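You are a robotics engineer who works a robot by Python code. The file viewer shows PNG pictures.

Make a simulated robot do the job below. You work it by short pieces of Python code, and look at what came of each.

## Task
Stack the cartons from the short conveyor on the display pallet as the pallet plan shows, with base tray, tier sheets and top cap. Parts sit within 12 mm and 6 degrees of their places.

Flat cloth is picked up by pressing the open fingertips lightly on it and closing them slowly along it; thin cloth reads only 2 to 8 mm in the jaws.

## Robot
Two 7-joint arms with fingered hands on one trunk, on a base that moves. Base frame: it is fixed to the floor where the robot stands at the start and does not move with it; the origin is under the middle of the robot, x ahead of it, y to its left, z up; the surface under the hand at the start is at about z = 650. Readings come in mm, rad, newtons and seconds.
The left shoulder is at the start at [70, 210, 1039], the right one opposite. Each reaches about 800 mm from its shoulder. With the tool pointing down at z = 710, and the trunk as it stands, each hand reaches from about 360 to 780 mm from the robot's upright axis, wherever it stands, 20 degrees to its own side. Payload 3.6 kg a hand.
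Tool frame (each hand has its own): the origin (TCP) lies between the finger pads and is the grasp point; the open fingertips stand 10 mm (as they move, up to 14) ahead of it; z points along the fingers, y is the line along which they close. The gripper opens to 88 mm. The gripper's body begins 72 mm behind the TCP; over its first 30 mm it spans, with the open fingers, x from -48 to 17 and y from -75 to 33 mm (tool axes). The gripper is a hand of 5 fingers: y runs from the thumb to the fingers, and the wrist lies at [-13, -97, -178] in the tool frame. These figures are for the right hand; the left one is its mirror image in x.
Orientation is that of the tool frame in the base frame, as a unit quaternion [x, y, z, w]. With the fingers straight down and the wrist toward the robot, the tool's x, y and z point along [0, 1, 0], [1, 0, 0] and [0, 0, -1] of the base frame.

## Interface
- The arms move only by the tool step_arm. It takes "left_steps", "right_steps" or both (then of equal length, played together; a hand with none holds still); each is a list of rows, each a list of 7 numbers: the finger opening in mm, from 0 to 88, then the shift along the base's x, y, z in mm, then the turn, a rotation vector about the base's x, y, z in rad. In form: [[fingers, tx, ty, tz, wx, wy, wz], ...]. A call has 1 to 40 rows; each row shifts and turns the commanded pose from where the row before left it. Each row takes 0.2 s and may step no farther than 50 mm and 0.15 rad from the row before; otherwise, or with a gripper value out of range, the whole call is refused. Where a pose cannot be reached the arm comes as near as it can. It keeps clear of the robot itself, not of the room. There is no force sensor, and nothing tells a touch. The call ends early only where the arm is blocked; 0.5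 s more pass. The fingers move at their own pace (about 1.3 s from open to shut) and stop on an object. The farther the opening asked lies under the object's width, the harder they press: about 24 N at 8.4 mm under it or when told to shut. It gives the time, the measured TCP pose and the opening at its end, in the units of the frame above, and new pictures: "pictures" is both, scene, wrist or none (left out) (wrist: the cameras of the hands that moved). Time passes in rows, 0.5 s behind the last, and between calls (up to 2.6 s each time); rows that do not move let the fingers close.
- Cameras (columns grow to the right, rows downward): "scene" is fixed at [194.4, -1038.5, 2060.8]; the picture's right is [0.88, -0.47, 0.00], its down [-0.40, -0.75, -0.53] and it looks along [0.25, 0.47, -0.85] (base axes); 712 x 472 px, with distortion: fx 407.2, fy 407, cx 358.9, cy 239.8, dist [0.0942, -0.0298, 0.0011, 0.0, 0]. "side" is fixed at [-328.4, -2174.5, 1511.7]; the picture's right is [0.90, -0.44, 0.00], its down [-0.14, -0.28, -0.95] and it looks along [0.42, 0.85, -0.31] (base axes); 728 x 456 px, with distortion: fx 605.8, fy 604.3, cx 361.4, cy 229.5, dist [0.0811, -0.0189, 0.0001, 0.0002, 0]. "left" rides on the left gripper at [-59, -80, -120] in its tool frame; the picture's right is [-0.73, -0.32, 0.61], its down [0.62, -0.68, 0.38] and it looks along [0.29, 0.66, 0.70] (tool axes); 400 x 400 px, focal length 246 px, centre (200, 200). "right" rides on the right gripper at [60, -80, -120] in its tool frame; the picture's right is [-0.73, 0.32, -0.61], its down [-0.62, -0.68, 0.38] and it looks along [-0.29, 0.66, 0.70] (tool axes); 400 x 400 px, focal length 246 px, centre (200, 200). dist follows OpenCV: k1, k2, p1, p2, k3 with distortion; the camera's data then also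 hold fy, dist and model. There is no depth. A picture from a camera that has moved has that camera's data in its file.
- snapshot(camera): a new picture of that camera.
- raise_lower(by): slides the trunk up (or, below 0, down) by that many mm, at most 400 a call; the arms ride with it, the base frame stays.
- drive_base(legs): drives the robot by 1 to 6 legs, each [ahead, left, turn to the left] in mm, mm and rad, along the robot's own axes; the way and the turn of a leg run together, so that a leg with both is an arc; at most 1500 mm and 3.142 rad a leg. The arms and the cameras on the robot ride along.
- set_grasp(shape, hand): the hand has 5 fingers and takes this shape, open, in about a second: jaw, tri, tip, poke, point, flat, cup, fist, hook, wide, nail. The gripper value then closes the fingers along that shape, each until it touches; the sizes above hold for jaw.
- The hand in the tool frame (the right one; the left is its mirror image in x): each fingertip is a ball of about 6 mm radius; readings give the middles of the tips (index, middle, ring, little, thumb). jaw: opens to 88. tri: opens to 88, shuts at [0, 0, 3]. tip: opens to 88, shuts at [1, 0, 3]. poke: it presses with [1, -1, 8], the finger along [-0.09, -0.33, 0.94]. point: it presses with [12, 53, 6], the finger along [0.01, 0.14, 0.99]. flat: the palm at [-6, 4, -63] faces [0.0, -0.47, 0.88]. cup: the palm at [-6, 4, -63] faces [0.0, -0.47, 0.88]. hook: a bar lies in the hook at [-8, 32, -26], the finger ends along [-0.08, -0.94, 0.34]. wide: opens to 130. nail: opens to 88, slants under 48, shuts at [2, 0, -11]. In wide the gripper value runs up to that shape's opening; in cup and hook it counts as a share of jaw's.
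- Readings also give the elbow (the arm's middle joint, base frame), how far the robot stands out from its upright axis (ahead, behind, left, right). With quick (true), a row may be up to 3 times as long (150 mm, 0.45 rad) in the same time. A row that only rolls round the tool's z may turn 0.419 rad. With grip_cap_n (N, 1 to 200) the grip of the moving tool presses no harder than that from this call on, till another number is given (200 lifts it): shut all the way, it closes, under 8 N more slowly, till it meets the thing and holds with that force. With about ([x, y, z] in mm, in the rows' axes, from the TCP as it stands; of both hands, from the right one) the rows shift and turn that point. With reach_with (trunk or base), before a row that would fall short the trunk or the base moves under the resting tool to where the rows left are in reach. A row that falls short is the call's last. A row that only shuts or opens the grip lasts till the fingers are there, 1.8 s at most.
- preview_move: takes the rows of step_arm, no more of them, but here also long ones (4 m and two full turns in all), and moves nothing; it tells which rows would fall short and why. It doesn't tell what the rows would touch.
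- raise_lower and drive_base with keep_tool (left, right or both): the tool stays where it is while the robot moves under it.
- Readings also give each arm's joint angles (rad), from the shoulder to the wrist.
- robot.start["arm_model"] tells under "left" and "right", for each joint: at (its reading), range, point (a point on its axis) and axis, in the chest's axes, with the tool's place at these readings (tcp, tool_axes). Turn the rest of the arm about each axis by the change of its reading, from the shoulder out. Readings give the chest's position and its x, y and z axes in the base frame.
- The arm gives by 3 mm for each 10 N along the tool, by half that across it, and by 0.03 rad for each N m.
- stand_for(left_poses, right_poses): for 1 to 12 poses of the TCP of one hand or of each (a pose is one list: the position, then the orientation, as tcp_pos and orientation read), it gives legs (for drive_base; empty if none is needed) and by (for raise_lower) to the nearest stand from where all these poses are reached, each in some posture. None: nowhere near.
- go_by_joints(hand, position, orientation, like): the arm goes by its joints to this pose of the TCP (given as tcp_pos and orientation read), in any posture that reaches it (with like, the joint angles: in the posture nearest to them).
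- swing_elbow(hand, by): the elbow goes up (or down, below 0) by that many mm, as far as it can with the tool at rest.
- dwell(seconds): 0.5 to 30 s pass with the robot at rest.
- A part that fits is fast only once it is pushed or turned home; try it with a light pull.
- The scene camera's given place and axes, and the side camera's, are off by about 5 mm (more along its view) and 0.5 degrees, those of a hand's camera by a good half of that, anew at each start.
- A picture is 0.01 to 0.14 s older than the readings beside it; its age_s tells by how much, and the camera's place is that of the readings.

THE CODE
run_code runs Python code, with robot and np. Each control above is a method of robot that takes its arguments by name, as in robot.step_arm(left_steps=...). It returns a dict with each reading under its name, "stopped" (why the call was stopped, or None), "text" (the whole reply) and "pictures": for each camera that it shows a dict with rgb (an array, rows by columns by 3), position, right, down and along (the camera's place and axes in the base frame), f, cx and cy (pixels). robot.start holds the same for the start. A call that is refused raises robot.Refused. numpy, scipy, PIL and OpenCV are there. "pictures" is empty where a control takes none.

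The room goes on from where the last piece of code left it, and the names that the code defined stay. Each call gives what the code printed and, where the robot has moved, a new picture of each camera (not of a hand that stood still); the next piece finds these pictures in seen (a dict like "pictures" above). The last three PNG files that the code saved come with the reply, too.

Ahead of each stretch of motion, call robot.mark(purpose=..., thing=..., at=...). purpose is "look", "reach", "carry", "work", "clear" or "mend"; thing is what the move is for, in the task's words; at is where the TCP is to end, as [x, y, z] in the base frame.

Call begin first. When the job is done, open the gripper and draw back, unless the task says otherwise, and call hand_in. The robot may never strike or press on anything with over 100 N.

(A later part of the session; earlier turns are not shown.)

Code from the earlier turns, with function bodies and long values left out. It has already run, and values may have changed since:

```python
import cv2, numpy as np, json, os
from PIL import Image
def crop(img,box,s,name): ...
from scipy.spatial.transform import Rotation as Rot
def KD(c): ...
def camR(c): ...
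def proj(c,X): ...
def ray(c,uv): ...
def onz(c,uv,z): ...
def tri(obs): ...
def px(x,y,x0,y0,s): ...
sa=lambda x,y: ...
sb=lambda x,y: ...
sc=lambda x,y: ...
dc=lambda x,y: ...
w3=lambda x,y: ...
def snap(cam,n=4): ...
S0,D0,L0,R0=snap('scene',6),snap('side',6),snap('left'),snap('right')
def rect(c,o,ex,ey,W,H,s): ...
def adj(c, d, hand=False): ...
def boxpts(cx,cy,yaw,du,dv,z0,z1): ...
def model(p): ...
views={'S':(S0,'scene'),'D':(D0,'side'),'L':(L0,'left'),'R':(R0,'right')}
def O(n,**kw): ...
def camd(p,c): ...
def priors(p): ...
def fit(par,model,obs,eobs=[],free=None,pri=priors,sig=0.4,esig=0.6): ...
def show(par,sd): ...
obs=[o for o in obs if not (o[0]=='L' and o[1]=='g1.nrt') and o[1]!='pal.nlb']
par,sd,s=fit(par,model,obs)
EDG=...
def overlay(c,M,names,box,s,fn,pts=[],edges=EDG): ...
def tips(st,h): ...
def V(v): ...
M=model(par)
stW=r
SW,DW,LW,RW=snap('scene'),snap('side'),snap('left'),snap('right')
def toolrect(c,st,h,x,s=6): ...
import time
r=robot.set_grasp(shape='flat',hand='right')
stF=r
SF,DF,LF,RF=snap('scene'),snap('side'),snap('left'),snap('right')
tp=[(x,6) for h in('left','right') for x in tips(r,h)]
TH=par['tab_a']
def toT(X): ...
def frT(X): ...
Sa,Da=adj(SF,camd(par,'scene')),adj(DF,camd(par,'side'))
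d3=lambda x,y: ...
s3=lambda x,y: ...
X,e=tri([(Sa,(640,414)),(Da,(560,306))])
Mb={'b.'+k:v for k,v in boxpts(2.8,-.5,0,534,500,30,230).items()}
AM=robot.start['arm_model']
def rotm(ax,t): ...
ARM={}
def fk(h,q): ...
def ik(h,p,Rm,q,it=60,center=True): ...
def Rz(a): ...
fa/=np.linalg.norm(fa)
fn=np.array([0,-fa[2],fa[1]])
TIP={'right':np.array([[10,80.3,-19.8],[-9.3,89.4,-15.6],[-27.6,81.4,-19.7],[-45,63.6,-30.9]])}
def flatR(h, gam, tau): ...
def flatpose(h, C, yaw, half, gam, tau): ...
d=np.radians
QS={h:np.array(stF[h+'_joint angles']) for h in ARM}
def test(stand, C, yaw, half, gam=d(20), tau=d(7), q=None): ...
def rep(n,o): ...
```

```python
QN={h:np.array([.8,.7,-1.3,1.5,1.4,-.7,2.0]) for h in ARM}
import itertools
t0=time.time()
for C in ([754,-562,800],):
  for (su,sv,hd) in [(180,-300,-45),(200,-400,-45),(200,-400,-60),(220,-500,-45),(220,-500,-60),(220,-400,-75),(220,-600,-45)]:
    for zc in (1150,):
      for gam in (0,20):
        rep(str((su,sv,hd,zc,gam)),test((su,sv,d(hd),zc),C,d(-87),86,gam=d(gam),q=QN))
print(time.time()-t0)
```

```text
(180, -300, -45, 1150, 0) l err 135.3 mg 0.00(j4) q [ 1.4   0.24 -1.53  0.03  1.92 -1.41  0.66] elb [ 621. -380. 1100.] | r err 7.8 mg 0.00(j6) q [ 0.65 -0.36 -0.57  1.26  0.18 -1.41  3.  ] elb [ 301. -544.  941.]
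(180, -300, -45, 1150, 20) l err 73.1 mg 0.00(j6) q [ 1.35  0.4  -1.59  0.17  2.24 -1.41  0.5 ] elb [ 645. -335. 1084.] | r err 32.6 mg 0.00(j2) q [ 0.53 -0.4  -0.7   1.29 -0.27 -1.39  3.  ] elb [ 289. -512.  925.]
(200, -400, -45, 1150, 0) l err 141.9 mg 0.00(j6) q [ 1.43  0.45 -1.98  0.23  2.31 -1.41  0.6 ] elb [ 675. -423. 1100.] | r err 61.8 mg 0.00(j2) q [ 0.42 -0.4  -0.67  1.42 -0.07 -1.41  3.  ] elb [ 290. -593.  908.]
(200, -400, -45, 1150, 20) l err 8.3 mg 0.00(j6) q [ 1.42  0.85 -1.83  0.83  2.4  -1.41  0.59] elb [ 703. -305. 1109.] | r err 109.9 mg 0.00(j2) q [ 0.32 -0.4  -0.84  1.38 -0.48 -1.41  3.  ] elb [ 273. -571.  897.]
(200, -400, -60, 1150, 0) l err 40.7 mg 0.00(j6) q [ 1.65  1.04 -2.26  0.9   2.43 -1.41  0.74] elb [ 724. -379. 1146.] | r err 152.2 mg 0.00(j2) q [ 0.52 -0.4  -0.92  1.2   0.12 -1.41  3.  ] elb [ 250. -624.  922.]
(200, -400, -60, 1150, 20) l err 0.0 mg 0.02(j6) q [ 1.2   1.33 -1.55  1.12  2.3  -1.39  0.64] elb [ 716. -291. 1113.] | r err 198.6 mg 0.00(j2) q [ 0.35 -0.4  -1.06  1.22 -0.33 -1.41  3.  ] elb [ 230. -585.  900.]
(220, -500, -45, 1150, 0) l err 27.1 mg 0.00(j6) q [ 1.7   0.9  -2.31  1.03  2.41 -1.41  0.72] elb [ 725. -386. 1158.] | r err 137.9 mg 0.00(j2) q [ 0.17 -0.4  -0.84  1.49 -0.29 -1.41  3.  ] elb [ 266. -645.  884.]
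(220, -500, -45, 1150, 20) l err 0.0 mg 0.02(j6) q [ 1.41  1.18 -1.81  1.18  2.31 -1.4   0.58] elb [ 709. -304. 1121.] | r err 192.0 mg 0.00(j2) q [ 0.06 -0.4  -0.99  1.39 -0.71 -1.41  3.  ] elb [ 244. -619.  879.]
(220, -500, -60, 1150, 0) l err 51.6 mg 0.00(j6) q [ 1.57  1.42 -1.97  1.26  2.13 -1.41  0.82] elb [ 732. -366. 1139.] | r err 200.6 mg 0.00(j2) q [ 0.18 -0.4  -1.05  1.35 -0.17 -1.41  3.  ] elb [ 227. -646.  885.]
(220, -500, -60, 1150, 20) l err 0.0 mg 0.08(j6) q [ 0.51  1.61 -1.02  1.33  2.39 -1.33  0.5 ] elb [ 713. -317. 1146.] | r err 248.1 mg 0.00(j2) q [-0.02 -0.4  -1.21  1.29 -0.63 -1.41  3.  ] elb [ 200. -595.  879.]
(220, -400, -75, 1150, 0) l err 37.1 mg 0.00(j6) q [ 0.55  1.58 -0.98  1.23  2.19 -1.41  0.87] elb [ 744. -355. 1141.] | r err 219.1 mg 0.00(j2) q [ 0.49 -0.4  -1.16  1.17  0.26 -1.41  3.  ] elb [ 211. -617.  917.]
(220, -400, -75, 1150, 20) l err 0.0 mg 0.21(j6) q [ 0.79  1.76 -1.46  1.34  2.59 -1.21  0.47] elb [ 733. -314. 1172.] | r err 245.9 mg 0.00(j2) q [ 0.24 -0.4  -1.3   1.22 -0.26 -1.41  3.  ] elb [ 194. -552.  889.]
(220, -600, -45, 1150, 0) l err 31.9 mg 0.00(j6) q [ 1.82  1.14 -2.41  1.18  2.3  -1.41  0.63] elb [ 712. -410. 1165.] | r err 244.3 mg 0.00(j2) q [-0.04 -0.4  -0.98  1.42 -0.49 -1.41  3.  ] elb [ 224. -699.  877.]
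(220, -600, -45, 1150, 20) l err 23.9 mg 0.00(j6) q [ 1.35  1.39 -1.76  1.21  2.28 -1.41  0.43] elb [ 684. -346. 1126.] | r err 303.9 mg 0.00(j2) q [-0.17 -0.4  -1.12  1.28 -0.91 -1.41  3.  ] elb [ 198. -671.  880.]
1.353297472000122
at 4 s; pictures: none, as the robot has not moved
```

```python
for h in ARM:
    p,Rm,pts,axs=fk(h,np.zeros(7)); print(h,p,pts,np.array2string(axs,precision=2))
def test1(h,stand,C,yaw,half,gam,tau=d(7),q=None,it=40):
    p,Rm=flatpose(h,C,yaw,half,gam,tau); Rb=Rz(stand[2]); o=np.array([stand[0],stand[1],stand[3]])
    return ik(h,Rb.T@(p-o),Rb.T@Rm,QN[h] if q is None else q,it=it)
t0=time.time(); res=[]
C=[754,-562,800]
for su,sv,hd,zc in itertools.product((200,280,360),(-100,-200,-300,-400),(-30,-45,-60,-75),(1050,1200)):
    st_=(su,sv,d(hd),zc); b={}
    for h in ARM:
        l=[]
        for gam in (0,20,35,50):
            q,err,mg,pts=test1(h,st_,C,d(-87),86,d(gam),it=30)
            l.append(mg.min()-err/100 if err>1 else mg.min())
        b[h]=np.array(l)
    res.append((min(b['left'].max(),b['right'].max()),(su,sv,hd,zc),b))
res.sort(key=lambda x:-x[0])
for r_ in res[:25]: print(round(r_[0],2),r_[1],{k:np.array2string(v,precision=2) for k,v in r_[2].items()})
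print(time.time()-t0)
```

```text
left [  39.8  197.9 -798.1] [[  67.7  143.3    0.2]
 [  67.7  211.2    0.2]
 [  67.9  211.1  -91.9]
 [  97.5  210.9 -306.5]
 [  68.5  210.9 -399.7]
 [  69.   210.7 -597.7]
 [  69.1  210.7 -652.7]] [[ 0. -1.  0.]
 [ 1. -0.  0.]
 [-0.  0.  1.]
 [-0. -1.  0.]
 [-0.  0.  1.]
 [-0. -1.  0.]
 [-0.  0.  1.]]
right [  40.  -197.4 -797.8] [[  67.7 -141.4    0.4]
 [  67.7 -209.4    0.5]
 [  68.  -209.5  -91.5]
 [  97.5 -209.6 -306.2]
 [  68.7 -209.7 -399.5]
 [  69.1 -209.8 -597.4]
 [  69.3 -209.9 -652.5]] [[ 0. -1.  0.]
 [-1. -0. -0.]
 [ 0. -0. -1.]
 [ 0. -1.  0.]
 [ 0. -0. -1.]
 [ 0. -1.  0.]
 [ 0. -0. -1.]]
0.31 (360, -100, -45, 1200) {'left': '[-0.75 -0.15  0.29  0.46]', 'right': '[-0.04  0.07  0.19  0.31]'}
0.28 (360, -100, -75, 1200) {'left': '[-0.07  0.33  0.58  0.67]', 'right': '[0.28 0.16 0.19 0.14]'}
0.26 (360, -100, -60, 1200) {'left': '[-0.39  0.22  0.44  0.6 ]', 'right': '[0.05 0.15 0.24 0.26]'}
0.2 (360, -200, -45, 1200) {'left': '[-0.7   0.24  0.41  0.53]', 'right': '[-0.18 -0.09  0.2   0.2 ]'}
0.2 (360, -200, -30, 1200) {'left': '[-0.66 -0.09  0.28  0.4 ]', 'right': '[-0.34 -0.15  0.2   0.19]'}
0.19 (280, -100, -60, 1200) {'left': '[-0.76 -0.23  0.18  0.35]', 'right': '[0.19 0.12 0.17 0.07]'}
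0.18 (360, -200, -60, 1200) {'left': '[0.07 0.33 0.53 0.69]', 'right': '[-0.02  0.02  0.18  0.17]'}
0.14 (280, -200, -45, 1200) {'left': '[-0.69 -0.22  0.2   0.31]', 'right': '[-0.01  0.04  0.14  0.07]'}
0.12 (360, -300, -30, 1200) {'left': '[-0.39  0.22  0.34  0.43]', 'right': '[-0.74  0.04  0.12 -0.01]'}
0.12 (360, -200, -75, 1200) {'left': '[0.13 0.47 0.5  0.3 ]', 'right': '[-0.01  0.12  0.11  0.09]'}
0.1 (360, -300, -45, 1200) {'left': '[0.09 0.3  0.45 0.57]', 'right': '[-0.62  0.04  0.1   0.03]'}
0.09 (280, -200, -60, 1200) {'left': '[-0.94  0.16  0.32  0.43]', 'right': '[-0.02  0.09  0.07  0.01]'}
0.08 (360, -100, -75, 1050) {'left': '[-0.32  0.17  0.43  0.59]', 'right': '[ 0.08 -0.05 -0.06  0.06]'}
0.07 (360, -300, -60, 1200) {'left': '[0.14 0.39 0.65 0.44]', 'right': '[-0.37  0.04  0.07  0.07]'}
0.06 (280, -100, -60, 1050) {'left': '[-1.48 -0.49  0.18  0.36]', 'right': '[-0.05 -0.08 -0.19  0.06]'}
0.06 (280, -300, -30, 1200) {'left': '[-0.95 -0.39  0.13  0.21]', 'right': '[-0.58  0.03  0.06 -0.08]'}
0.06 (360, -300, -75, 1200) {'left': '[ 0.2   0.53  0.03 -1.89]', 'right': '[-0.02  0.06  0.03  0.05]'}
0.05 (280, -300, -45, 1200) {'left': '[-0.69  0.14  0.27  0.34]', 'right': '[-0.3   0.05  0.02 -0.24]'}
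0.04 (280, -100, -45, 1050) {'left': '[-1.26 -0.64 -0.15  0.24]', 'right': '[-0.45 -0.69 -0.79  0.04]'}
0.03 (200, -200, -60, 1200) {'left': '[-1.01 -0.47 -0.16  0.1 ]', 'right': '[ 0.03 -0.34 -0.93 -1.58]'}
0.02 (360, -400, -30, 1200) {'left': '[0.08 0.25 0.35 0.41]', 'right': '[-0.31  0.02 -0.01 -0.61]'}
0.02 (360, -400, -45, 1200) {'left': '[0.14 0.31 0.48 0.58]', 'right': '[-0.35  0.    0.02 -0.49]'}
0.02 (360, -100, -60, 1050) {'left': '[-1.32  0.14  0.34  0.56]', 'right': '[-0.37 -0.53 -0.66  0.02]'}
0.02 (360, -200, -30, 1050) {'left': '[-1.43  0.01  0.25  0.4 ]', 'right': '[-2.01 -2.51 -0.83  0.02]'}
0.02 (360, -100, -45, 1050) {'left': '[-1.24 -0.27  0.26  0.45]', 'right': '[-0.61 -1.05 -1.19  0.02]'}
18.875502347946167
at 4 s; pictures: none, as the robot has not moved
```

```python
def flatR(h,gam,tau,back=False):
    s=1 if h=='right' else -1
    a=np.array([np.sin(gam),0,-np.cos(gam)]); n=np.array([0,s*(-1 if back else 1),0.])
    Q=rotm((1,0,0),s*tau); a=Q@a; n=Q@n
    return np.c_[np.cross(a,n),a,n]@np.c_[[1,0,0],fa,fn].T
def flatpose(h,C,yaw,half,gam,tau,back=False):
    s=1 if h=='right' else -1; Ro=flatR(h,gam,tau,back); T=TIP[h]@Ro.T
    dep=s*T[:,1]; w=np.clip(dep-dep.max()+2.8,0,None); w/=w.sum()
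    ref=np.array([w@T[:,0],s*(dep.max()+6),T[:,2].min()])
    p=np.array([0,-s*half,0])-ref
    return np.array(C)+Rz(yaw)@p,Rz(yaw)@Ro
def test1(h,stand,C,yaw,half,gam,tau=d(7),q=None,it=40,back=False):
    p,Rm=flatpose(h,C,yaw,half,gam,tau,back); Rb=Rz(stand[2]); o=np.array([stand[0],stand[1],stand[3]])
    q0=QN[h].copy() if q is None else q
    if back and q is None: q0[6]=-.3
    return ik(h,Rb.T@(p-o),Rb.T@Rm,q0,it=it)
def sc_(r): return r[2].min()-r[1]/100 if r[1]>1 else r[2].min()
res=[]
for su,sv,hd,zc in itertools.product((150,200,280),(-250,-350,-450),(-20,-35,-50),(1150,1250)):
    st_=(su,sv,d(hd),zc); b={}
    b['left']=np.array([sc_(test1('left',st_,C,d(-87),86,d(g),it=30)) for g in (20,35,50)])
    b['right']=np.array([sc_(test1('right',st_,C,d(-87),86,d(g),d(t),it=30,back=True)) for g,t in ((0,10),(20,10),(35,10),(20,25))])
    res.append((min(b['left'].max(),b['right'].max()),(su,sv,hd,zc),b))
res.sort(key=lambda x:-x[0])
for r_ in res[:16]: print(round(r_[0],2),r_[1],{k:np.array2string(v,precision=2) for k,v in r_[2].items()})
for nm,Cc,su in (('g',[553,297,790],100),('r',[718,297,790],150),('p',[883,297,790],190),('p low',[883,297,705],190)):
  for zc in (1050,1150,1250):
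    for hd,sv in ((0,297),(25,150)):
        st_=(su,sv,d(hd),zc)
        print(nm,zc,hd,np.array2string(np.array([sc_(test1('left',st_,Cc,0,86,d(g))) for g in (20,35,50)]),precision=2),np.array2string(np.array([sc_(test1('right',st_,Cc,0,86,d(g))) for g in (20,35,50)]),precision=2),np.array2string(np.array([sc_(test1('right',st_,Cc,0,86,d(g),d(t),back=True)) for g,t in ((0,10),(20,10),(35,10),(20,25))]),precision=2))
```

```text
0.23 (280, -250, -35, 1150) {'left': '[-0.44  0.15  0.26]', 'right': '[0.15 0.13 0.05 0.23]'}
0.22 (280, -350, -35, 1150) {'left': '[0.09 0.2  0.27]', 'right': '[ 0.18  0.1  -0.09  0.22]'}
0.2 (280, -250, -50, 1150) {'left': '[0.12 0.27 0.38]', 'right': '[ 0.05  0.03 -0.34  0.2 ]'}
0.19 (280, -350, -35, 1250) {'left': '[0.09 0.2  0.22]', 'right': '[ 0.19  0.09 -0.15  0.18]'}
0.17 (280, -250, -50, 1250) {'left': '[0.13 0.27 0.33]', 'right': '[ 0.06  0.02 -0.42  0.17]'}
0.16 (280, -450, -35, 1250) {'left': '[0.14 0.2  0.2 ]', 'right': '[ 0.16 -0.16 -1.16  0.08]'}
0.16 (280, -450, -35, 1150) {'left': '[0.1  0.17 0.22]', 'right': '[ 0.16 -0.08 -1.09  0.07]'}
0.14 (280, -350, -20, 1150) {'left': '[-0.61  0.05  0.14]', 'right': '[0.21 0.17 0.07 0.23]'}
0.13 (280, -450, -20, 1150) {'left': '[0.01 0.1  0.13]', 'right': '[ 0.23  0.12 -0.02  0.22]'}
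0.1 (200, -250, -50, 1150) {'left': '[-0.66 -0.08  0.1 ]', 'right': '[-1.47 -1.13 -1.48  0.1 ]'}
0.09 (280, -350, -50, 1250) {'left': '[0.21 0.31 0.34]', 'right': '[ 0.07 -0.46 -1.24  0.09]'}
0.08 (280, -350, -50, 1150) {'left': '[0.14 0.28 0.39]', 'right': '[ 0.07 -0.36 -1.16  0.08]'}
0.06 (280, -450, -20, 1250) {'left': '[-0.08  0.06  0.05]', 'right': '[ 0.24  0.12 -0.06  0.17]'}
-0.03 (280, -250, -35, 1250) {'left': '[-0.29 -0.03 -0.04]', 'right': '[0.18 0.13 0.03 0.2 ]'}
-0.06 (200, -450, -35, 1150) {'left': '[-0.41 -0.12 -0.06]', 'right': '[ 0.   -1.01 -1.87 -0.07]'}
-0.09 (280, -250, -20, 1150) {'left': '[-0.57 -0.28 -0.09]', 'right': '[0.16 0.16 0.07 0.19]'}
g 1050 0 [0.19 0.1  0.02] [0.19 0.1  0.02] [0.19 0.24 0.15 0.26]
g 1050 25 [0.45 0.51 0.4 ] [-0.46 -0.41 -0.28] [0.17 0.15 0.09 0.18]
g 1150 0 [0.34 0.26 0.24] [0.34 0.26 0.24] [0.24 0.22 0.08 0.25]
g 1150 25 [0.51 0.65 0.58] [0.06 0.12 0.17] [0.22 0.14 0.01 0.19]
g 1250 0 [0.54 0.52 0.55] [0.54 0.52 0.55] [0.25 0.2  0.07 0.27]
g 1250 25 [0.59 0.81 0.87] [0.31 0.42 0.48] [0.24 0.19 0.01 0.17]
r 1050 0 [0.45 0.42 0.43] [0.45 0.43 0.43] [0.09 0.23 0.23 0.29]
r 1050 25 [0.37 0.55 0.74] [0.05 0.07 0.14] [0.09 0.17 0.09 0.21]
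r 1150 0 [0.52 0.54 0.61] [0.52 0.55 0.61] [0.15 0.24 0.2  0.32]
r 1150 25 [0.43 0.64 0.87] [0.19 0.29 0.44] [0.16 0.2  0.12 0.24]
r 1250 0 [0.65 0.74 0.87] [0.65 0.74 0.87] [0.18 0.25 0.16 0.38]
r 1250 25 [0.48 0.68 0.74] [0.39 0.54 0.67] [0.2  0.21 0.13 0.3 ]
p 1050 0 [0.41 0.57 0.66] [0.41 0.57 0.66] [-0.59  0.15  0.23  0.25]
p 1050 25 [-0.32  0.09  0.5 ] [0.44 0.35 0.41] [-0.33  0.13  0.16  0.23]
p 1150 0 [0.49 0.71 0.85] [0.49 0.71 0.86] [-0.46  0.21  0.26  0.33]
p 1150 25 [-0.45 -0.05  0.29] [0.56 0.48 0.62] [-0.26  0.18  0.18  0.3 ]
p 1250 0 [0.36 0.72 0.76] [0.36 0.72 0.76] [-0.64  0.19  0.38  0.14]
p 1250 25 [-0.83 -0.56 -0.16] [0.72 0.66 0.76] [-0.22  0.24  0.22  0.4 ]
p low 1050 0 [0.48 0.68 0.82] [0.48 0.68 0.82] [-0.4   0.2   0.25  0.32]
p low 1050 25 [-0.41  0.01  0.35] [0.54 0.46 0.58] [-0.21  0.18  0.17  0.29]
p low 1150 0 [0.5  0.75 0.78] [0.5  0.76 0.78] [-0.62  0.19  0.35  0.38]
p low 1150 25 [-0.76 -0.46 -0.08] [0.69 0.63 0.75] [-0.17  0.23  0.21  0.38]
p low 1250 0 [-0.24  0.12  0.12] [-0.24  0.12  0.12] [-0.87 -0.27  0.14 -0.25]
p low 1250 25 [-1.3  -1.16 -1.35] [0.65 0.84 0.67] [-0.44  0.23  0.39  0.51]
at 4 s; pictures: none, as the robot has not moved
```

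```python
from scipy.ndimage import map_coordinates, gaussian_filter
def boxframe(M,n):
    o=M[n+'.nrb']; A=np.array([M[n+'.frb']-o,M[n+'.nlb']-o,M[n+'.nrt']-o]); Ls=np.linalg.norm(A,axis=1); return o,A/Ls[:,None],Ls
def occluded(c,X,M,occ,shrink=0.8):
    out=np.zeros(len(X),bool); cp=np.array(c['position'])
    for n in occ:
        o,A,Ls=boxframe(M,n); a=A@(cp-o); dd=(X-cp)@A.T; dd[np.abs(dd)<1e-9]=1e-9
        t1=(shrink-a)/dd; t2=(Ls-shrink-a)/dd
        tn=np.minimum(t1,t2).max(1); tf=np.maximum(t1,t2).min(1)
        out|=(tn<tf)&(tn<1)&(tf>0)
    return out
def robotmask(c,st,hand):
    # capsules of the arms and hands, projected
    H,W=c['rgb'].shape[:2]; m=np.zeros((H,W),np.uint8)
    if st is None: return m>0
    o=np.array(st['chest position']); Rc=np.array(st['chest axes']).T
    for h in ARM:
        _,_,pts,_=fk(h,st[h+'_joint angles']); pts=pts@Rc.T+o
        Rt=Rot.from_quat(st[h+'_orientation']).as_matrix(); t=np.array(st[h+'_tcp_pos']); sg=np.array([1 if h=='right' else -1,1,1])
        Tf=lambda p:t+Rt@(np.array(p)*sg)
        caps=[(pts[1],pts[3],75),(pts[3],pts[5],58),(pts[5],Tf([-13,-55,-120]),48),(Tf([60,-80,-120]),Tf([30,-80,-130]),25)]
        if hand==h: caps=[]
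        else:
            for i,f in enumerate(tips(st,h)):
                b=Tf([[5,28,-55],[-9,28,-55],[-23,26,-55],[-36,20,-58],[8,-28,-70]][i]); caps+=[(f,b,14),(b,Tf([-13,-50,-105]),22)]
        for a,b,r_ in caps:
            for X in np.linspace(a,b,14):
                z=(X-c['position'])@c['along']
                if z<r_+10: continue
                uv=proj(c,X)[0]
                if np.abs(uv).max()<3000: cv2.circle(m,(int(uv[0]),int(uv[1])),int(r_*c['f']/z*1.1)+1,1,-1)
    if hand is None:
        for X in np.linspace(o+Rc@[20,0,-80],o+Rc@[20,0,330],6):
            z=(X-c['position'])@c['along']; uv=proj(c,X)[0]; cv2.circle(m,(int(uv[0]),int(uv[1])),int(175*c['f']/z),1,-1)
    else:
        g=cv2.GaussianBlur(c['rgb'],(0,0),1).astype(int); dark=((g.max(2)<105)&(g.max(2)-g.min(2)<18)).astype(np.uint8)
        n,lab=cv2.connectedComponents(dark); seed=lab[230,5] if hand=='left' else lab[260,395]
        if seed: m|=cv2.dilate((lab==seed).astype(np.uint8),np.ones((7,7),np.uint8))
        for f in tips(st,hand):
            z=(f-c['position'])@c['along']; uv=proj(c,f)[0]; cv2.circle(m,(int(uv[0]),int(uv[1])),int(13*c['f']/z),1,-1)
    return m>0
VST={}
def addview(n,c,cam,st):
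    views[n]=(c,cam); VST[n]=st
    c['mask']=robotmask(adj(c,camd(par,cam)),st,cam if cam in ARM else None)
def findedges(v,p,M,edges,occ,Rr=2.5,thr=7,step=4,maxn=14):
    c0,cam=views[v]; c=adj(c0,camd(p,cam)); img=c0['rgb'].astype(np.float32); H,W=img.shape[:2]; out=[]; K,Dd=KD(c)
    ts=np.arange(-Rr-1,Rr+1.01,.25)
    for a,b in edges:
        A,B=M[a],M[b]
        if min((A-c['position'])@c['along'],(B-c['position'])@c['along'])<30: continue
        ln=np.linalg.norm(np.diff(proj(c,[A,B]),axis=0)); n=int(min(maxn,ln/step))
        if n<2: continue
        f=(np.arange(n)+.5)/n*.84+.08; X=A+f[:,None]*(B-A)
        uv=proj(c,X); tg=proj(c,X+(B-A)*.01)-uv; tg/=np.linalg.norm(tg,axis=1)[:,None]; nr=tg[:,::-1]*[1,-1]
        ok=~occluded(c,X,M,occ)&(uv[:,0]>5)&(uv[:,0]<W-6)&(uv[:,1]>5)&(uv[:,1]<H-6)
        l=[]
        for i in np.where(ok)[0]:
            if c0['mask'][int(round(uv[i,1])),int(round(uv[i,0]))]: continue
            pp=uv[i]+ts[:,None,None]*nr[i]+np.array([-1.5,-.5,.5,1.5])[None,:,None]*tg[i]
            pr=np.stack([map_coordinates(img[...,k],[pp[...,1],pp[...,0]],order=1,mode='nearest').mean(1) for k in range(3)],1)
            g=np.linalg.norm(pr[4:]-pr[:-4],axis=1); tt=ts[2:-2]
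            g=gaussian_filter(g,1.0); j=g.argmax()
            if j<2 or j>len(g)-3 or g[j]<thr: continue
            far=np.abs(tt-tt[j])>1.75
            if far.any() and g[far].max()>.75*g[j]: continue
            o=tt[j]+.25*.5*(g[j-1]-g[j+1])/(g[j-1]-2*g[j]+g[j+1]-1e-9)
            l.append(uv[i]+o*nr[i])
        if len(l)>=2:
            und=cv2.undistortPoints(np.array(l)[:,None,:],K,Dd)[:,0]; out.append((v,a,b,np.c_[und,np.ones(len(l))]))
    return out
def E(n,es=EDG): return [(n+'.'+a,n+'.'+b) for a,b in es]
TOP=EDG[:4]
for n,c,cam in (('S',SF,'scene'),('D',DF,'side'),('L',LF,'left'),('R',RF,'right')): addview(n,c,cam,stF)
for n,c,cam,s_ in (('L0',L0,'left',robot.start),('R0',R0,'right',robot.start),('LW',LW,'left',stW),('RW',RW,'right',stW)): addview(n,c,cam,s_)
# fingertip sightings in the hand cameras (own tool frame)
FT=[('R0',[(628,582),(668,617),(715,645)]),('RW',[(686,510),(725,548),(765,578)]),('L0',[(570,556),(527,593),(480,620)]),('LW',[(510,481),(478,512),(425,545)])]
def priors2(p):
    r=priors(p)
    for v,l in FT:
        c=adj(views[v][0],camd(p,views[v][1])); X=tips(VST[v],views[v][1])[:3]
        r+=list(((proj(c,X)-np.array([w3(*x) for x in l]))/2.5).ravel())
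    return r
stacks=['g1','r1','p1','g2','r2','p2']
ed=sum([E(n) for n in stacks],[])+E('pal',TOP)+E('tab',TOP)+E('sh',[EDG[0]])+E('tray',TOP)+[('ptl','ptr'),('ptl','pbl'),('ptr','pbr'),('pbl','pbr')]
for it in range(2):
    M=model(par); eo=sum([findedges(v,par,M,ed,stacks+['tray','pal'],Rr=2) for v in 'SDLR'],[])
    par,sd,s=fit(par,model,obs,eo,pri=priors2,sig=.6,esig=.6)
show(par,sd); print(sum(len(e[3]) for e in eo))
def edres(eo,p,M,th=.45):
    for v,a,b,nv in eo:
        c=adj(views[v][0],camd(p,views[v][1])); Rm=camR(c); n=np.cross(Rm@(M[a]-c['position']),Rm@(M[b]-c['position'])); n/=np.linalg.norm(n[:2]); e=nv@n*c['f']
        if abs(np.median(e))>th: print(v,a,b,len(e),round(np.median(e),2),end='; ')
    print()
M=model(par); edres(eo,par,M)
for n in ['tray','pal','sh']+stacks: print(n,toT([par[n+'_x'],par[n+'_y']]),round(par[n+'_a']-TH,3))
```

```text
W 113.7(0.4); Ln 173.2(0.6); H 83.6(0.3); zc 648.6(2.4); zt 646.3(2.6); tray_x 622.6(1.9); tray_y -263.2(0.8); tray_a -0.2587(0.0026); tray_u 312.4(1.1); tray_v 372.5(1.4); tray_z 733.3(2.1); tray_h 37.8(2.3); pal_x 517.4(1.7); pal_y -729.0(2.0); pal_a -0.2251(0.0025); pal_u 319.2(1.2); pal_v 399.4(1.4); pal_z 741.2(2.0); sh_x 579.3(1.7); sh_y -252.2(1.9); sh_a -0.2581(0.0041); sh_z 692.1(2.7); sh_v 350.0(3.6); tab_x 733.3(2.3); tab_y -542.9(1.6); tab_a -0.2791(0.0019); tab_u 799.7(2.9); tab_v 940.1(3.1); g1_x 616.2(2.2); g1_y 136.7(1.2); g1_a -0.2839(0.0029); r1_x 775.0(2.5); r1_y 91.0(1.1); r1_a -0.2877(0.0035); p1_x 933.8(2.9); p1_y 45.2(1.1); p1_a -0.2846(0.0035); g2_x 688.5(2.6); g2_y 386.6(1.9); g2_a -0.2761(0.0032); r2_x 846.6(2.9); r2_y 339.8(1.8); r2_a -0.2967(0.006); p2_x 1006.1(3.4); p2_y 295.0(1.8); p2_a -0.2878(0.0067); ptl_0 994.5(3.1); ptl_1 -334.9(1.4); ptl_2 914.9(1.8); ptr_0 939.4(2.8); ptr_1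 -751.5(2.4); ptr_2 914.5(2.0); pbl_0 847.7(2.8); pbl_1 -315.0(1.6); pbl_2 655.2(2.9); pbr_0 791.4(2.6); pbr_1 -730.9(2.5); pbr_2 653.7(2.9); scene0 -0.2014(2.4); scene1 -8.1(3.1); scene2 3.7(3.8); scene3 -0.008753(0.0018); scene4 -0.005567(0.0015); scene5 -0.004223(0.0017); side0 0.8305(3); side1 -1.705(2.7); side2 4.3(6.5); side3 0.001117(0.001); side4 -0.003417(0.0014); side5 0.006391(0.0016); left0 -1.679(0.83); left1 3.2(0.8); left2 11.5(2.3); left3 -0.006079(0.0015); left4 0.01231(0.0015); left5 0.002574(0.0015); right0 0.07858(0.81); right1 -2.738(0.92); right2 3.5(1.9); right3 -0.002151(0.002); right4 0.002263(0.0016); right5 0.004003(0.0016)
1259
S r1.nlt r1.nlb 5 -0.51; S r1.nrt r1.nrb 4 1.43; S p1.nrt p1.nrb 2 1.41; S p1.frt p1.frb 4 -0.46; S g2.nlt g2.nrt 5 0.65; S r2.nrt r2.nrb 7 1.04; S p2.nrt p2.nrb 5 0.52; S tray.flt tray.nlt 14 1.06; D g1.nrt g1.nrb 5 1.01; D r1.nrt r1.nrb 3 1.31; D r2.nrt r2.nrb 5 1.06; D p2.nlt p2.nlb 5 -1.34; D p2.nrt p2.nrb 10 0.91; D tray.nlt tray.nrt 8 0.88; L r1.nrt r1.nrb 2 -0.53; L p2.nrt p2.nrb 2 -0.57; 
tray [671.1 -81. ] 0.021
pal [ 698.6 -557.8] 0.055
sh [626.4 -82.4] 0.022
g1 [554.5 301.5] -0.004
r1 [719.8 301.5] -0.008
p1 [885.  301.3] -0.005
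g2 [554.9 561.7] 0.004
r2 [719.8 560.4] -0.017
p2 [885.5 561.4] -0.008
at 4 s; pictures: none, as the robot has not moved
```

```python
HANDS=('left','right'); G={'st':stF}; OPEN={'left':88,'right':88}; LOG=[]
def upd(r):
    G['st']=r; LOG.append({k:v for k,v in r.items() if k!='pictures'})
    if r['stopped']: print('STOPPED:',r['stopped'])
    return r
def meas(h,st=None):
    st=st or G['st']; return toT(st[h+'_tcp_pos']),Rz(-TH)@Rot.from_quat(st[h+'_orientation']).as_matrix()
def basepose(st=None):
    x,y,a=(st or G['st'])['robot x, y, heading']; return np.r_[toT([x,y]),a-TH]
CMD={h:meas(h) for h in HANDS}
def sync(hs=HANDS):
    for h in hs: CMD[h]=meas(h)
def rv(Rm): return Rot.from_matrix(Rm).as_rotvec()
def mkrows(keys,start=None,smooth=0.4,hs=HANDS):
    # keys: list of ({hand:(p,R[,opening])}, speed mm/s); returns rows and the poses after each row
    start=start or CMD; cur={h:np.r_[start[h][0],0,0,0,OPEN[h]] for h in hs}; Ts=[0.]; Xs=[np.concatenate([cur[h] for h in hs])]
    for k,v in keys:
        dt=0.01
        for h in hs:
            if h in k:
                w=rv(k[h][1]@start[h][1].T); n=np.r_[k[h][0],w,k[h][2] if len(k[h])>2 else cur[h][6]]
                ang=np.linalg.norm(rv(Rot.from_rotvec(w).as_matrix()@Rot.from_rotvec(cur[h][3:6]).as_matrix().T))
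                dt=max(dt,np.linalg.norm(n[:3]-cur[h][:3])/v,ang/min(.62,v/200),abs(n[6]-cur[h][6])/70); cur[h]=n
        Ts.append(Ts[-1]+dt); Xs.append(np.concatenate([cur[h] for h in hs]))
    Ts=np.array(Ts);Xs=np.array(Xs); n=int(np.ceil((Ts[-1]+smooth)/.2-1e-6)); Ts*= (n*.2-smooth)/Ts[-1]
    f=lambda t:np.array([np.interp(t,Ts,Xs[:,j]) for j in range(Xs.shape[1])])
    Y=[f(np.linspace(i*.2-smooth,i*.2,21)).mean(1) for i in range(n+1)]
    rows={h:[] for h in hs}; poses={h:[] for h in hs}
    for j,h in enumerate(hs):
        pp,RR=start[h][:2]
        for y in Y[1:]:
            y=y[7*j:7*j+7]; R2=Rot.from_rotvec(y[3:6]).as_matrix()@start[h][1]
            rows[h].append([float(np.clip(y[6],0,88)),*map(float,frT(y[:3]-pp)),*map(float,frT(rv(R2@RR.T)))]); pp,RR=y[:3],R2; poses[h].append((pp,RR))
    return rows,poses
def preview(keys,**kw):
    rows,_=mkrows(keys,**kw); n=len(next(iter(rows.values())))
    r=robot.preview_move(**{h+'_steps':v[:40] for h,v in rows.items()}); print('rows',n,r['text']); return r
def move(keys,smooth=0.4,hs=HANDS,**kw):
    rows,poses=mkrows(keys,smooth=smooth,hs=hs); n=len(rows[hs[0]])
    for i in range(0,n,40):
        r=upd(robot.step_arm(**{h+'_steps':rows[h][i:i+40] for h in hs},**kw))
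        if r['stopped']: print(r['text']); raise RuntimeError('stopped')
    for h in hs: CMD[h]=poses[h][-1]; OPEN[h]=rows[h][-1][0]
    return r
def ride(b0,b1,dz=0):
    Q=Rz(b1[2]-b0[2])
    for h in HANDS:
        p,Rm=CMD[h]; CMD[h]=(Q@(p-[b0[0],b0[1],0])+[b1[0],b1[1],dz],Q@Rm)
def leg(a,b):
    th=b[2]-a[2]; dl=(Rz(-a[2])@np.r_[b[0]-a[0],b[1]-a[1],0])[:2]
    Vm=np.eye(2) if abs(th)<1e-4 else np.array([[np.sin(th),np.cos(th)-1],[1-np.cos(th),np.sin(th)]])/th
    return [*map(float,np.linalg.solve(Vm,dl)),float(th)]
def drive(*wps):
    b0=basepose(); l=[]; a=b0
    for w in wps: l.append(leg(a,w)); a=w
    r=upd(robot.drive_base(legs=l)); b1=basepose(); ride(b0,b1); print('base',np.array2string(b1,precision=3),'t',r['time']); return r
def trunk(z):
    z0=G['st']['chest position'][2]; r=upd(robot.raise_lower(by=float(z-z0))); b=basepose(); ride(b,b,z-z0); return r
def mark(purpose,thing,p): robot.mark(purpose=purpose,thing=thing,at=[round(float(x),1) for x in frT(p)])
def both(C,yaw,half,gam,tau=d(7)):
    hf=half if np.ndim(half) else (half,half)
    return {h:flatpose(h,C,yaw,hf[i],gam,tau) for i,h in enumerate(HANDS)}
def tipsT(h,st=None): return np.array([toT(x) for x in tips(st or G['st'],h)])
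def status():
    st=G['st']; print('t',st['time'],'chest z',st['chest position'][2])
    for h in HANDS:
        p,Rm=meas(h); print(h,'tcp',p,'dev',p-CMD[h][0],'rot',np.array2string(rv(Rm@CMD[h][1].T),precision=3),'q',np.array2string(np.array(st[h+'_joint angles']),precision=2),'elb',toT(st[h+'_elbow']),'open',st[h+'_opening'])
for stand in [(130,-320,0,1040),(130,-320,0,1120),(100,-300,0,1100)]:
    for Cc,yw in (([671,-81,706],.021),([671,-81,800],.021),([699,-558,755],.055)):
        rep(str(stand),test(stand,Cc,yw,190,gam=d(25),q=QN))
```

```text
(130, -320, 0, 1040) l err 0.0 mg 0.45(j6) q [ 0.78  1.31 -0.99  1.41  2.05 -0.96  1.31] elb [282. 181. 979.] | r err 0.0 mg 0.34(j6) q [ 0.93  0.37 -1.17  1.72  0.85 -1.08  2.67] elb [ 442. -616.  874.]
(130, -320, 0, 1040) l err 0.0 mg 0.30(j6) q [ 1.1   1.4  -1.12  1.49  2.05 -1.11  1.46] elb [ 274.  189. 1015.] | r err 0.0 mg 0.16(j7) q [ 1.3   0.44 -1.35  1.8   1.09 -1.07  2.85] elb [ 479. -633.  970.]
(130, -320, 0, 1040) l err 0.0 mg 0.18(j7) q [ 1.1   0.37 -1.23  1.73  0.9  -1.12  2.82] elb [466. -23. 915.] | r err 0.0 mg 0.27(j6) q [ 1.17  1.2  -1.25  1.2   2.1  -1.14  1.24] elb [ 327. -805.  996.]
(130, -320, 0, 1120) l err 0.0 mg 0.50(j6) q [ 0.6   1.16 -0.88  1.24  2.02 -0.91  1.16] elb [ 293.  164. 1013.] | r err 0.0 mg 0.41(j6) q [ 0.68  0.29 -1.03  1.57  0.71 -1.    2.46] elb [ 400. -592.  897.]
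(130, -320, 0, 1120) l err 0.0 mg 0.43(j6) q [ 0.82  1.33 -1.    1.43  2.05 -0.98  1.33] elb [ 280.  183. 1065.] | r err 0.0 mg 0.30(j7) q [ 0.98  0.39 -1.2   1.74  0.88 -1.08  2.7 ] elb [ 449. -620.  966.]
(130, -320, 0, 1120) l err 0.0 mg 0.32(j6) q [ 0.8   0.29 -1.06  1.62  0.71 -1.09  2.63] elb [424. -46. 921.] | r err 0.0 mg 0.34(j6) q [ 0.92  1.1  -1.09  1.07  2.07 -1.08  1.11] elb [ 336. -790. 1034.]
(100, -300, 0, 1100) l err 0.0 mg 0.48(j6) q [ 0.75  1.11 -0.97  1.22  1.98 -0.93  1.25] elb [286. 176. 996.] | r err 0.0 mg 0.45(j6) q [ 0.82  0.34 -1.1   1.51  0.85 -0.96  2.44] elb [ 394. -588.  907.]
(100, -300, 0, 1100) l err 0.0 mg 0.40(j6) q [ 1.    1.25 -1.11  1.38  2.   -1.02  1.42] elb [ 276.  194. 1046.] | r err 0.0 mg 0.36(j7) q [ 1.11  0.43 -1.25  1.66  1.03 -1.02  2.64] elb [ 432. -612.  979.]
(100, -300, 0, 1100) l err 0.0 mg 0.36(j6) q [ 0.93  0.22 -1.12  1.48  0.79 -1.06  2.62] elb [421. -47. 929.] | r err 0.0 mg 0.22(j6) q [ 1.11  0.98 -1.21  0.79  2.12 -1.19  1.01] elb [ 344. -750. 1024.]
at 4 s; pictures: none, as the robot has not moved
```

```python
stand=(140,-330,0,1150)
for Cc,yw in (([671,-81,706],.021),([671,-81,800],.021),([699,-558,755],.055)):
    rep(str(stand),test(stand,Cc,yw,205,gam=d(25),q=QN))
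TRAY_C=np.array([671.1,-81,706.]); 
mark('reach','base tray',both(TRAY_C,.021,186,d(25))['right'][0])
print(basepose())
drive((140,-330,0)); trunk(1150); status(); print(G['st']['text'])
```

```text
(140, -330, 0, 1150) l err 0.0 mg 0.46(j6) q [ 0.53  1.11 -0.81  1.1   2.05 -0.96  1.02] elb [ 303.  147. 1026.] | r err 0.0 mg 0.44(j6) q [ 0.59  0.27 -0.98  1.54  0.66 -0.97  2.4 ] elb [ 389. -599.  909.]
(140, -330, 0, 1150) l err 0.0 mg 0.43(j6) q [ 0.71  1.31 -0.94  1.33  2.11 -0.98  1.2 ] elb [ 286.  172. 1084.] | r err 0.0 mg 0.33(j6) q [ 0.85  0.38 -1.13  1.74  0.8  -1.08  2.64] elb [ 438. -629.  967.]
(140, -330, 0, 1150) l err 0.0 mg 0.35(j6) q [ 0.68  0.34 -0.99  1.66  0.67 -1.07  2.55] elb [407. -41. 928.] | r err 0.0 mg 0.35(j6) q [ 0.83  1.07 -1.02  1.02  2.07 -1.06  1.05] elb [ 343. -797. 1048.]
[2.8 0.3 0.3]
base [ 139.97  -320.198    0.007] t 6.3
t 8.1 chest z 1149.2
left tcp [ 674.4 -233.8 1109.5] dev [-0.2 -1.4 -2.3] rot [ 0.001 -0.001  0.003] q [ 2.02  0.6  -1.67  1.83  1.35 -1.41  1.26] elb [ 447.3   41.1 1264.9] open 80.5
right tcp [ 562.3 -666.8 1046.5] dev [ 1.4 -2.3 -0.4] rot [-0.     0.     0.003] q [ 0.31  1.9  -0.2   2.28  1.46 -0.95  0.76] elb [ 215.3 -826.6 1251.4] open 0.2
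time: 8.1
left_tcp_pos: [583.6, -411.0, 1109.5]
left_orientation: [0.796, 0.605, 0.0, -0.001]
left_opening: 80.5
left_shape: flat
left_fingertips: [[-10.3, 80.9, -19.9], [9.6, 89.3, -15.8], [28.5, 82.2, -20.3], [45.6, 63.6, -30.7], [-34.0, 46.8, -38.9]]
left_joint angles: [2.018, 0.604, -1.672, 1.834, 1.353, -1.41, 1.258]
left_elbow: [441.3, -84.0, 1264.9]
right_tcp_pos: [356.3, -796.2, 1046.5]
right_orientation: [0.796, 0.605, 0.0, -0.002]
right_opening: 0.2
right_shape: flat
right_fingertips: [[9.2, 78.6, -16.6], [-9.1, 89.5, -15.5], [-27.2, 82.0, -20.4], [-45.3, 62.7, -29.8], [33.6, 48.1, -40.1]]
right_joint angles: [0.314, 1.902, -0.202, 2.279, 1.461, -0.953, 0.764]
right_elbow: [-21.3, -853.9, 1251.4]
trunk travel left (down, up): [-685.0, 255.0]
robot x, y, heading: [46.1, -346.3, -0.273]
stands out: [635.0, 267.0, 422.0, 579.0]
chest position: [46.4, -349.4, 1149.2]
chest axes: [[0.9635, -0.2678, -0.0021], [0.2678, 0.9635, 0.0009], [0.0018, -0.0014, 1.0]]
at 8 s; pictures: scene, right, left, side
```

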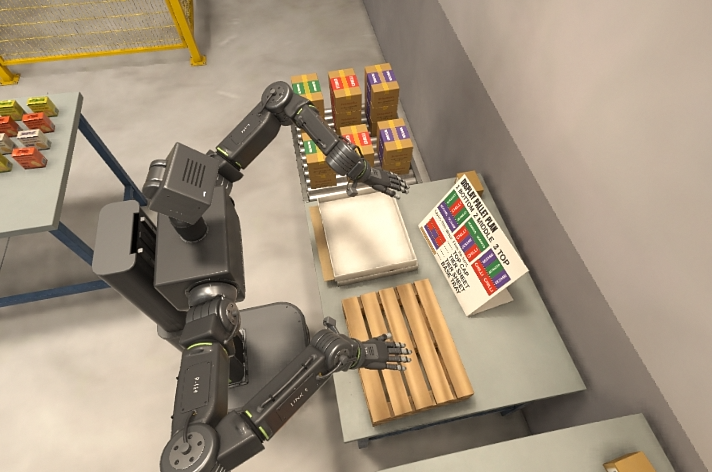

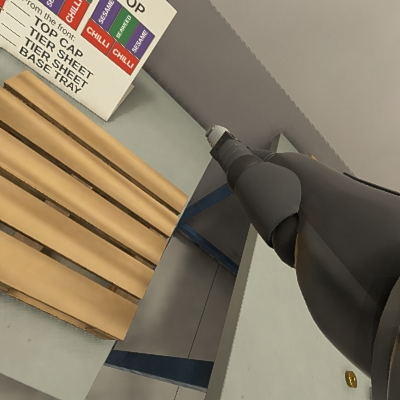

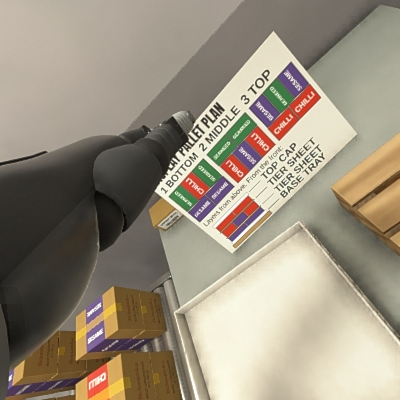

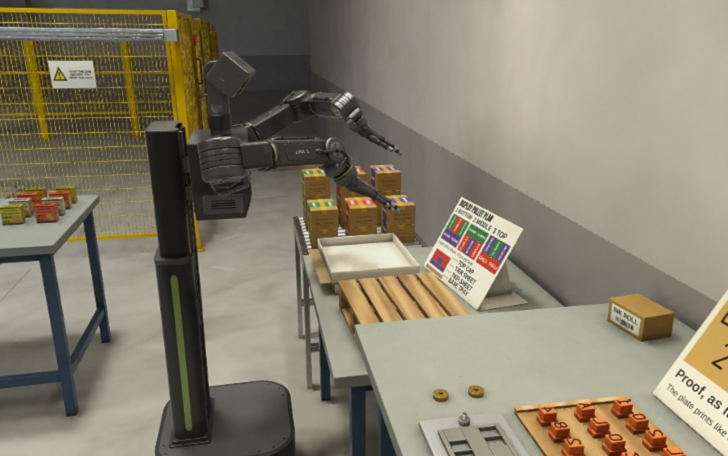

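```python
def basepose(st=None):
    st=st or G['st']; x,y,_=st['chest position']; ax=st['chest axes'][0]; return np.r_[toT([x,y]),np.arctan2(ax[1],ax[0])-TH]
sync()
addview('L1',snap('left',2),'left',G['st']); addview('R1',snap('right',2),'right',G['st']); addview('S1',snap('scene',3),'scene',G['st'])
M=model(par)
names=stacks+['tray','pal','sh','tab']
overlay(V('L1'),M,names,(0,0,400,400),3,'a.png',[(M[k],3) for k in('ptl','ptr','pbl','pbr')]); overlay(V('R1'),M,names,(0,0,400,400),3,'b.png',[(M[k],3) for k in('ptl','ptr','pbl','pbr')])
pre=both(TRAY_C+[0,0,95],.021,186+22,d(25))
preview([(pre,230)])
```

```text
rows 17 every row is in reach
left fingertips at the last pose, as now bent (base frame): [[695.0, -58.0, 820.0], [682.0, -56.0, 804.0], [662.0, -51.0, 803.0], [638.0, -42.0, 814.0], [702.0, -53.0, 865.0]]
right fingertips at the last pose, as now bent (base frame): [[585.0, -472.0, 819.0], [573.0, -471.0, 802.0], [554.0, -466.0, 802.0], [528.0, -460.0, 813.0], [589.0, -485.0, 863.0]]
at 8 s; pictures: scene, side, a.png, b.png
```

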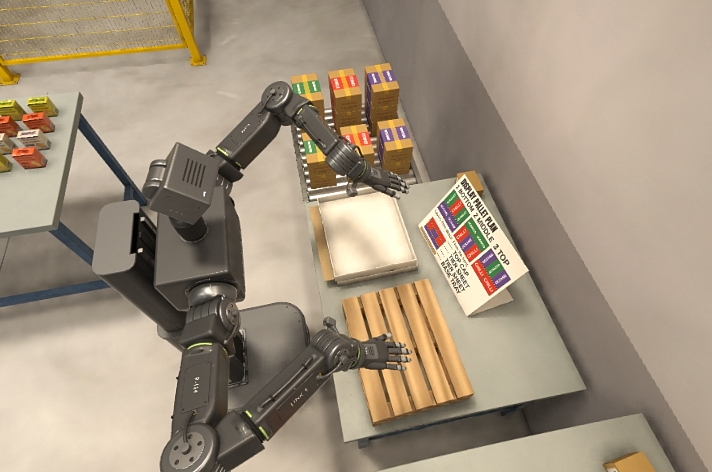

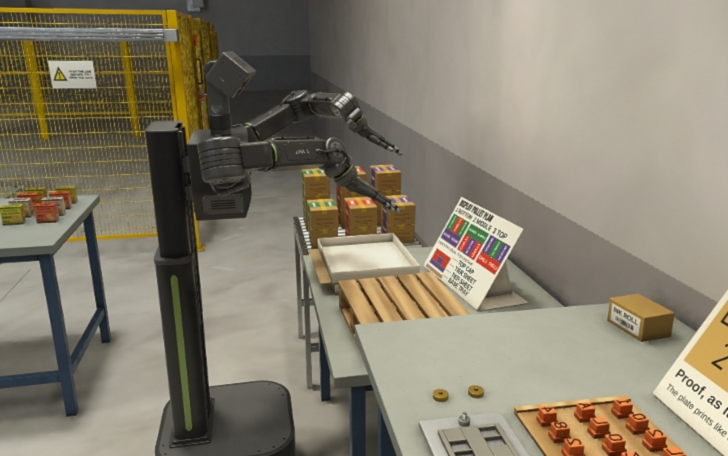

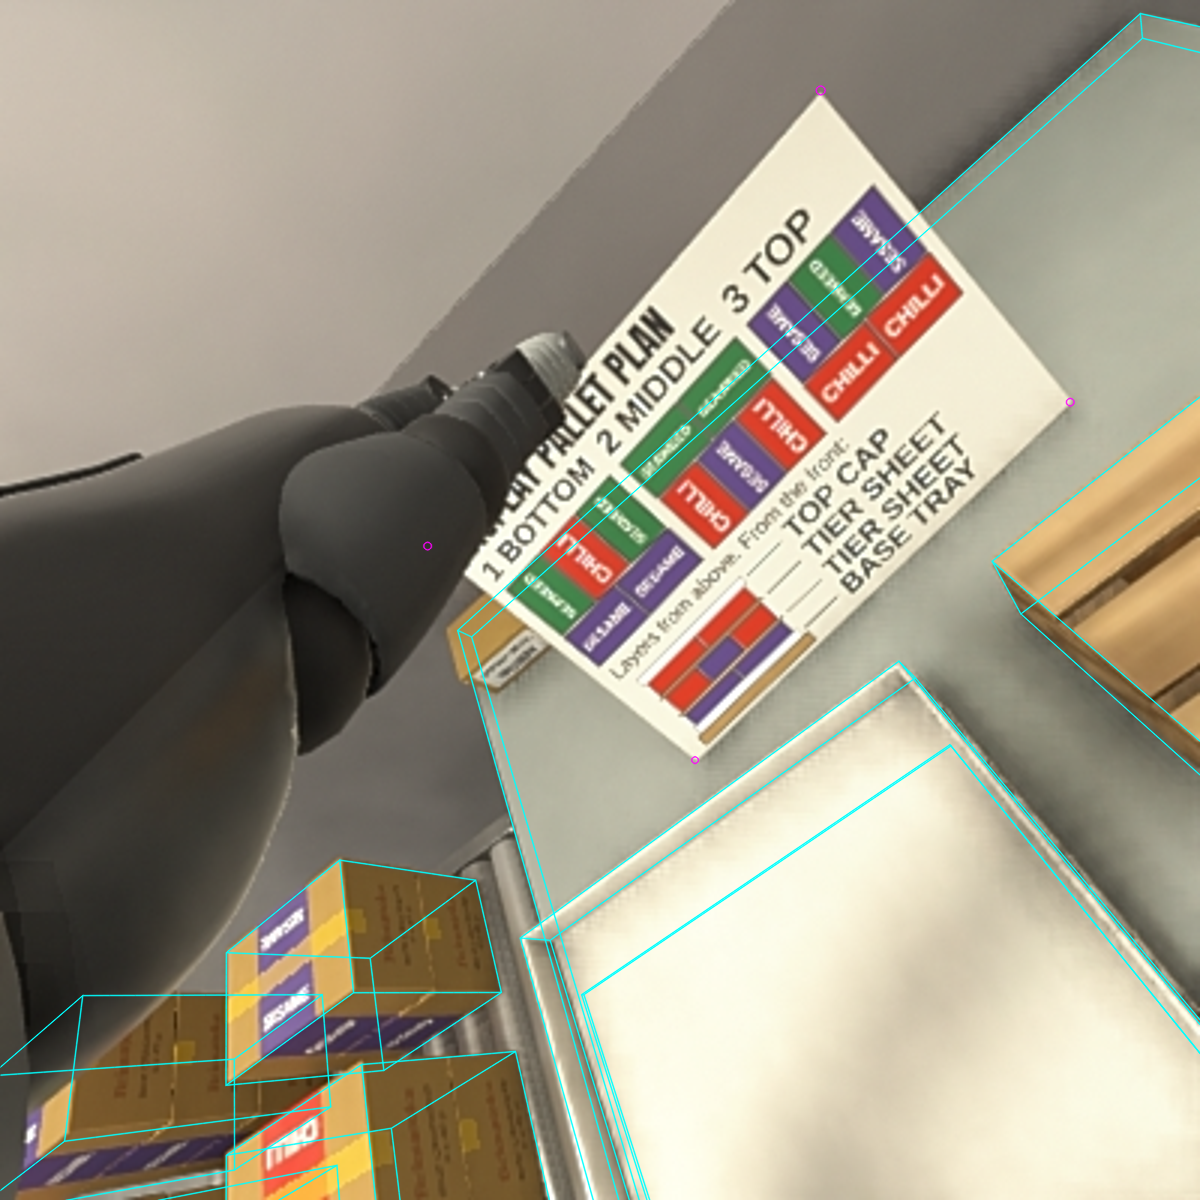

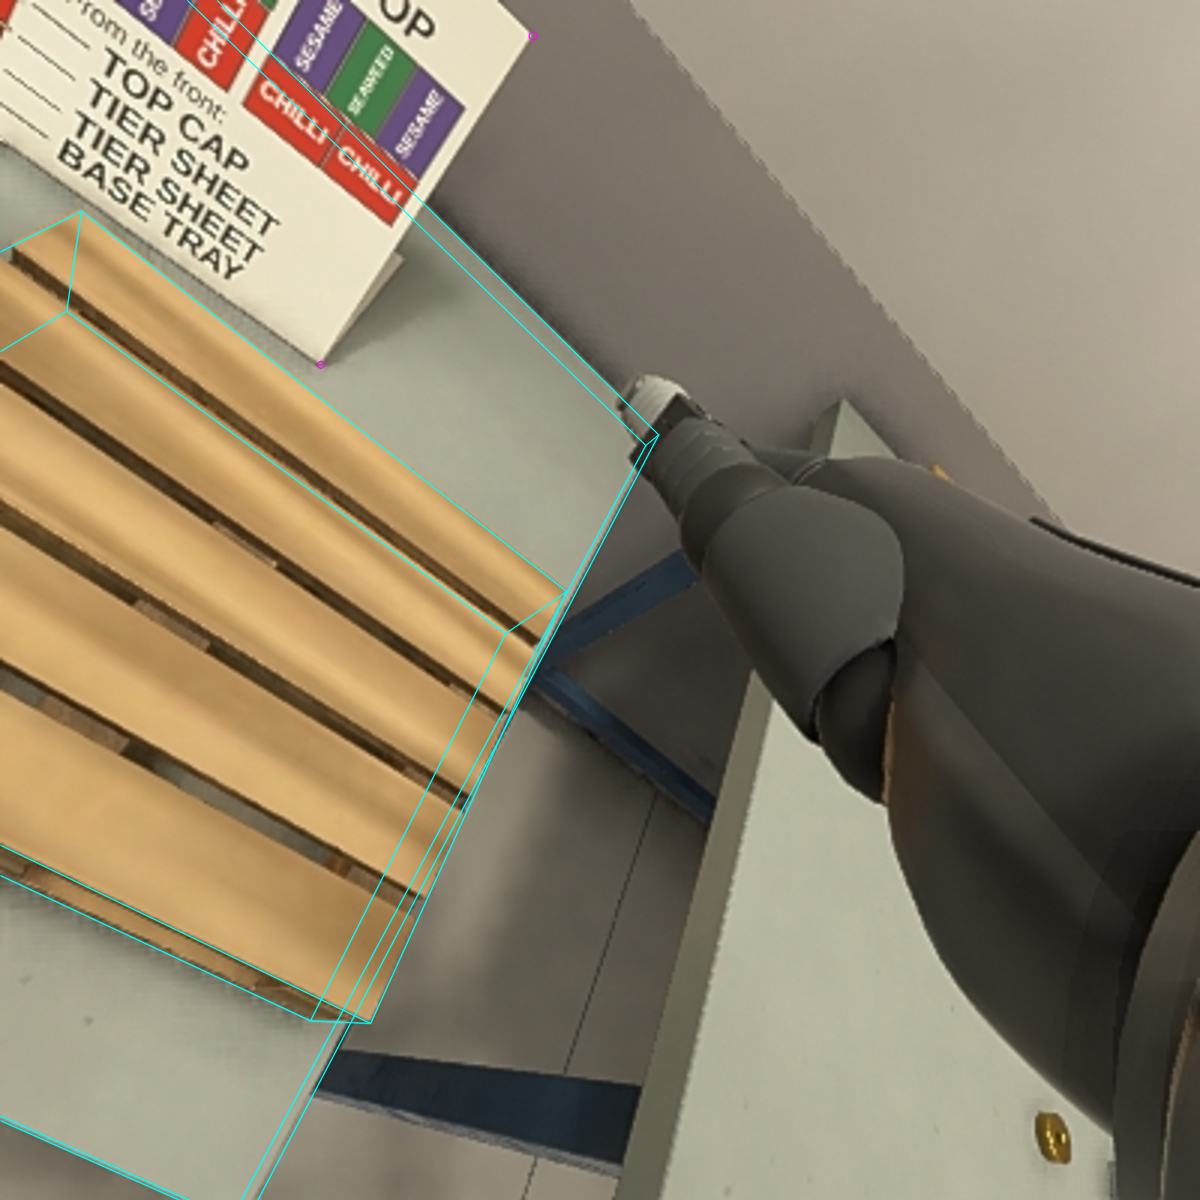

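```python
def refit(vs,edges,occ,Rr=2,keep=True):
    global par,sd,M,EO
    for it in range(2):
        M=model(par); new=sum([findedges(v,par,M,edges,occ,Rr=Rr) for v in vs],[])
        par,sd,s=fit(par,model,obs,EO+new,pri=priors2,sig=.6,esig=.6)
    M=model(par); edres(new,par,M,.6)
    if keep: EO=EO+new
EO=eo
refit(['L1','R1','S1'],ed,stacks+['tray','pal'])
TRAY_C=np.r_[toT([par['tray_x'],par['tray_y']]),706]; TRAY_A=par['tray_a']-TH; print(TRAY_C,TRAY_A,par['tray_v'],par['tray_z'])
pre=both(TRAY_C+[0,0,70],TRAY_A,186+20,d(25))
mark('reach','base tray',both(TRAY_C,TRAY_A,186,d(25))['right'][0])
move([(pre,230)]); status()
```

```text
L1 p2.nrt p2.nrb 9 -0.74; S1 r2.nrt r2.nrb 3 0.62; S1 p2.nrt p2.nrb 5 0.96; S1 tray.flt tray.nlt 4 1.46; 
[669.6 -80.5 706. ] 0.022926923342663885 372.3910076232117 734.6236984252712
t 14.1 chest z 1149.5
left tcp [649.5  85.6 853.5] dev [-0.7  1.4  2.4] rot [ 0.003 -0.007 -0.002] q [ 1.33  1.33 -1.81  1.34  2.42 -0.79  1.03] elb [ 297.6  180.6 1119.9] open 80.5
right tcp [ 658.2 -248.2  852.8] dev [ 0.4 -2.2  1.7] rot [-0.007  0.001 -0.   ] q [ 0.94  0.46 -1.29  1.75  0.82 -0.95  2.73] elb [ 447.7 -642.8  983.3] open 0.2
at 14 s; pictures: scene, right, left, side
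```

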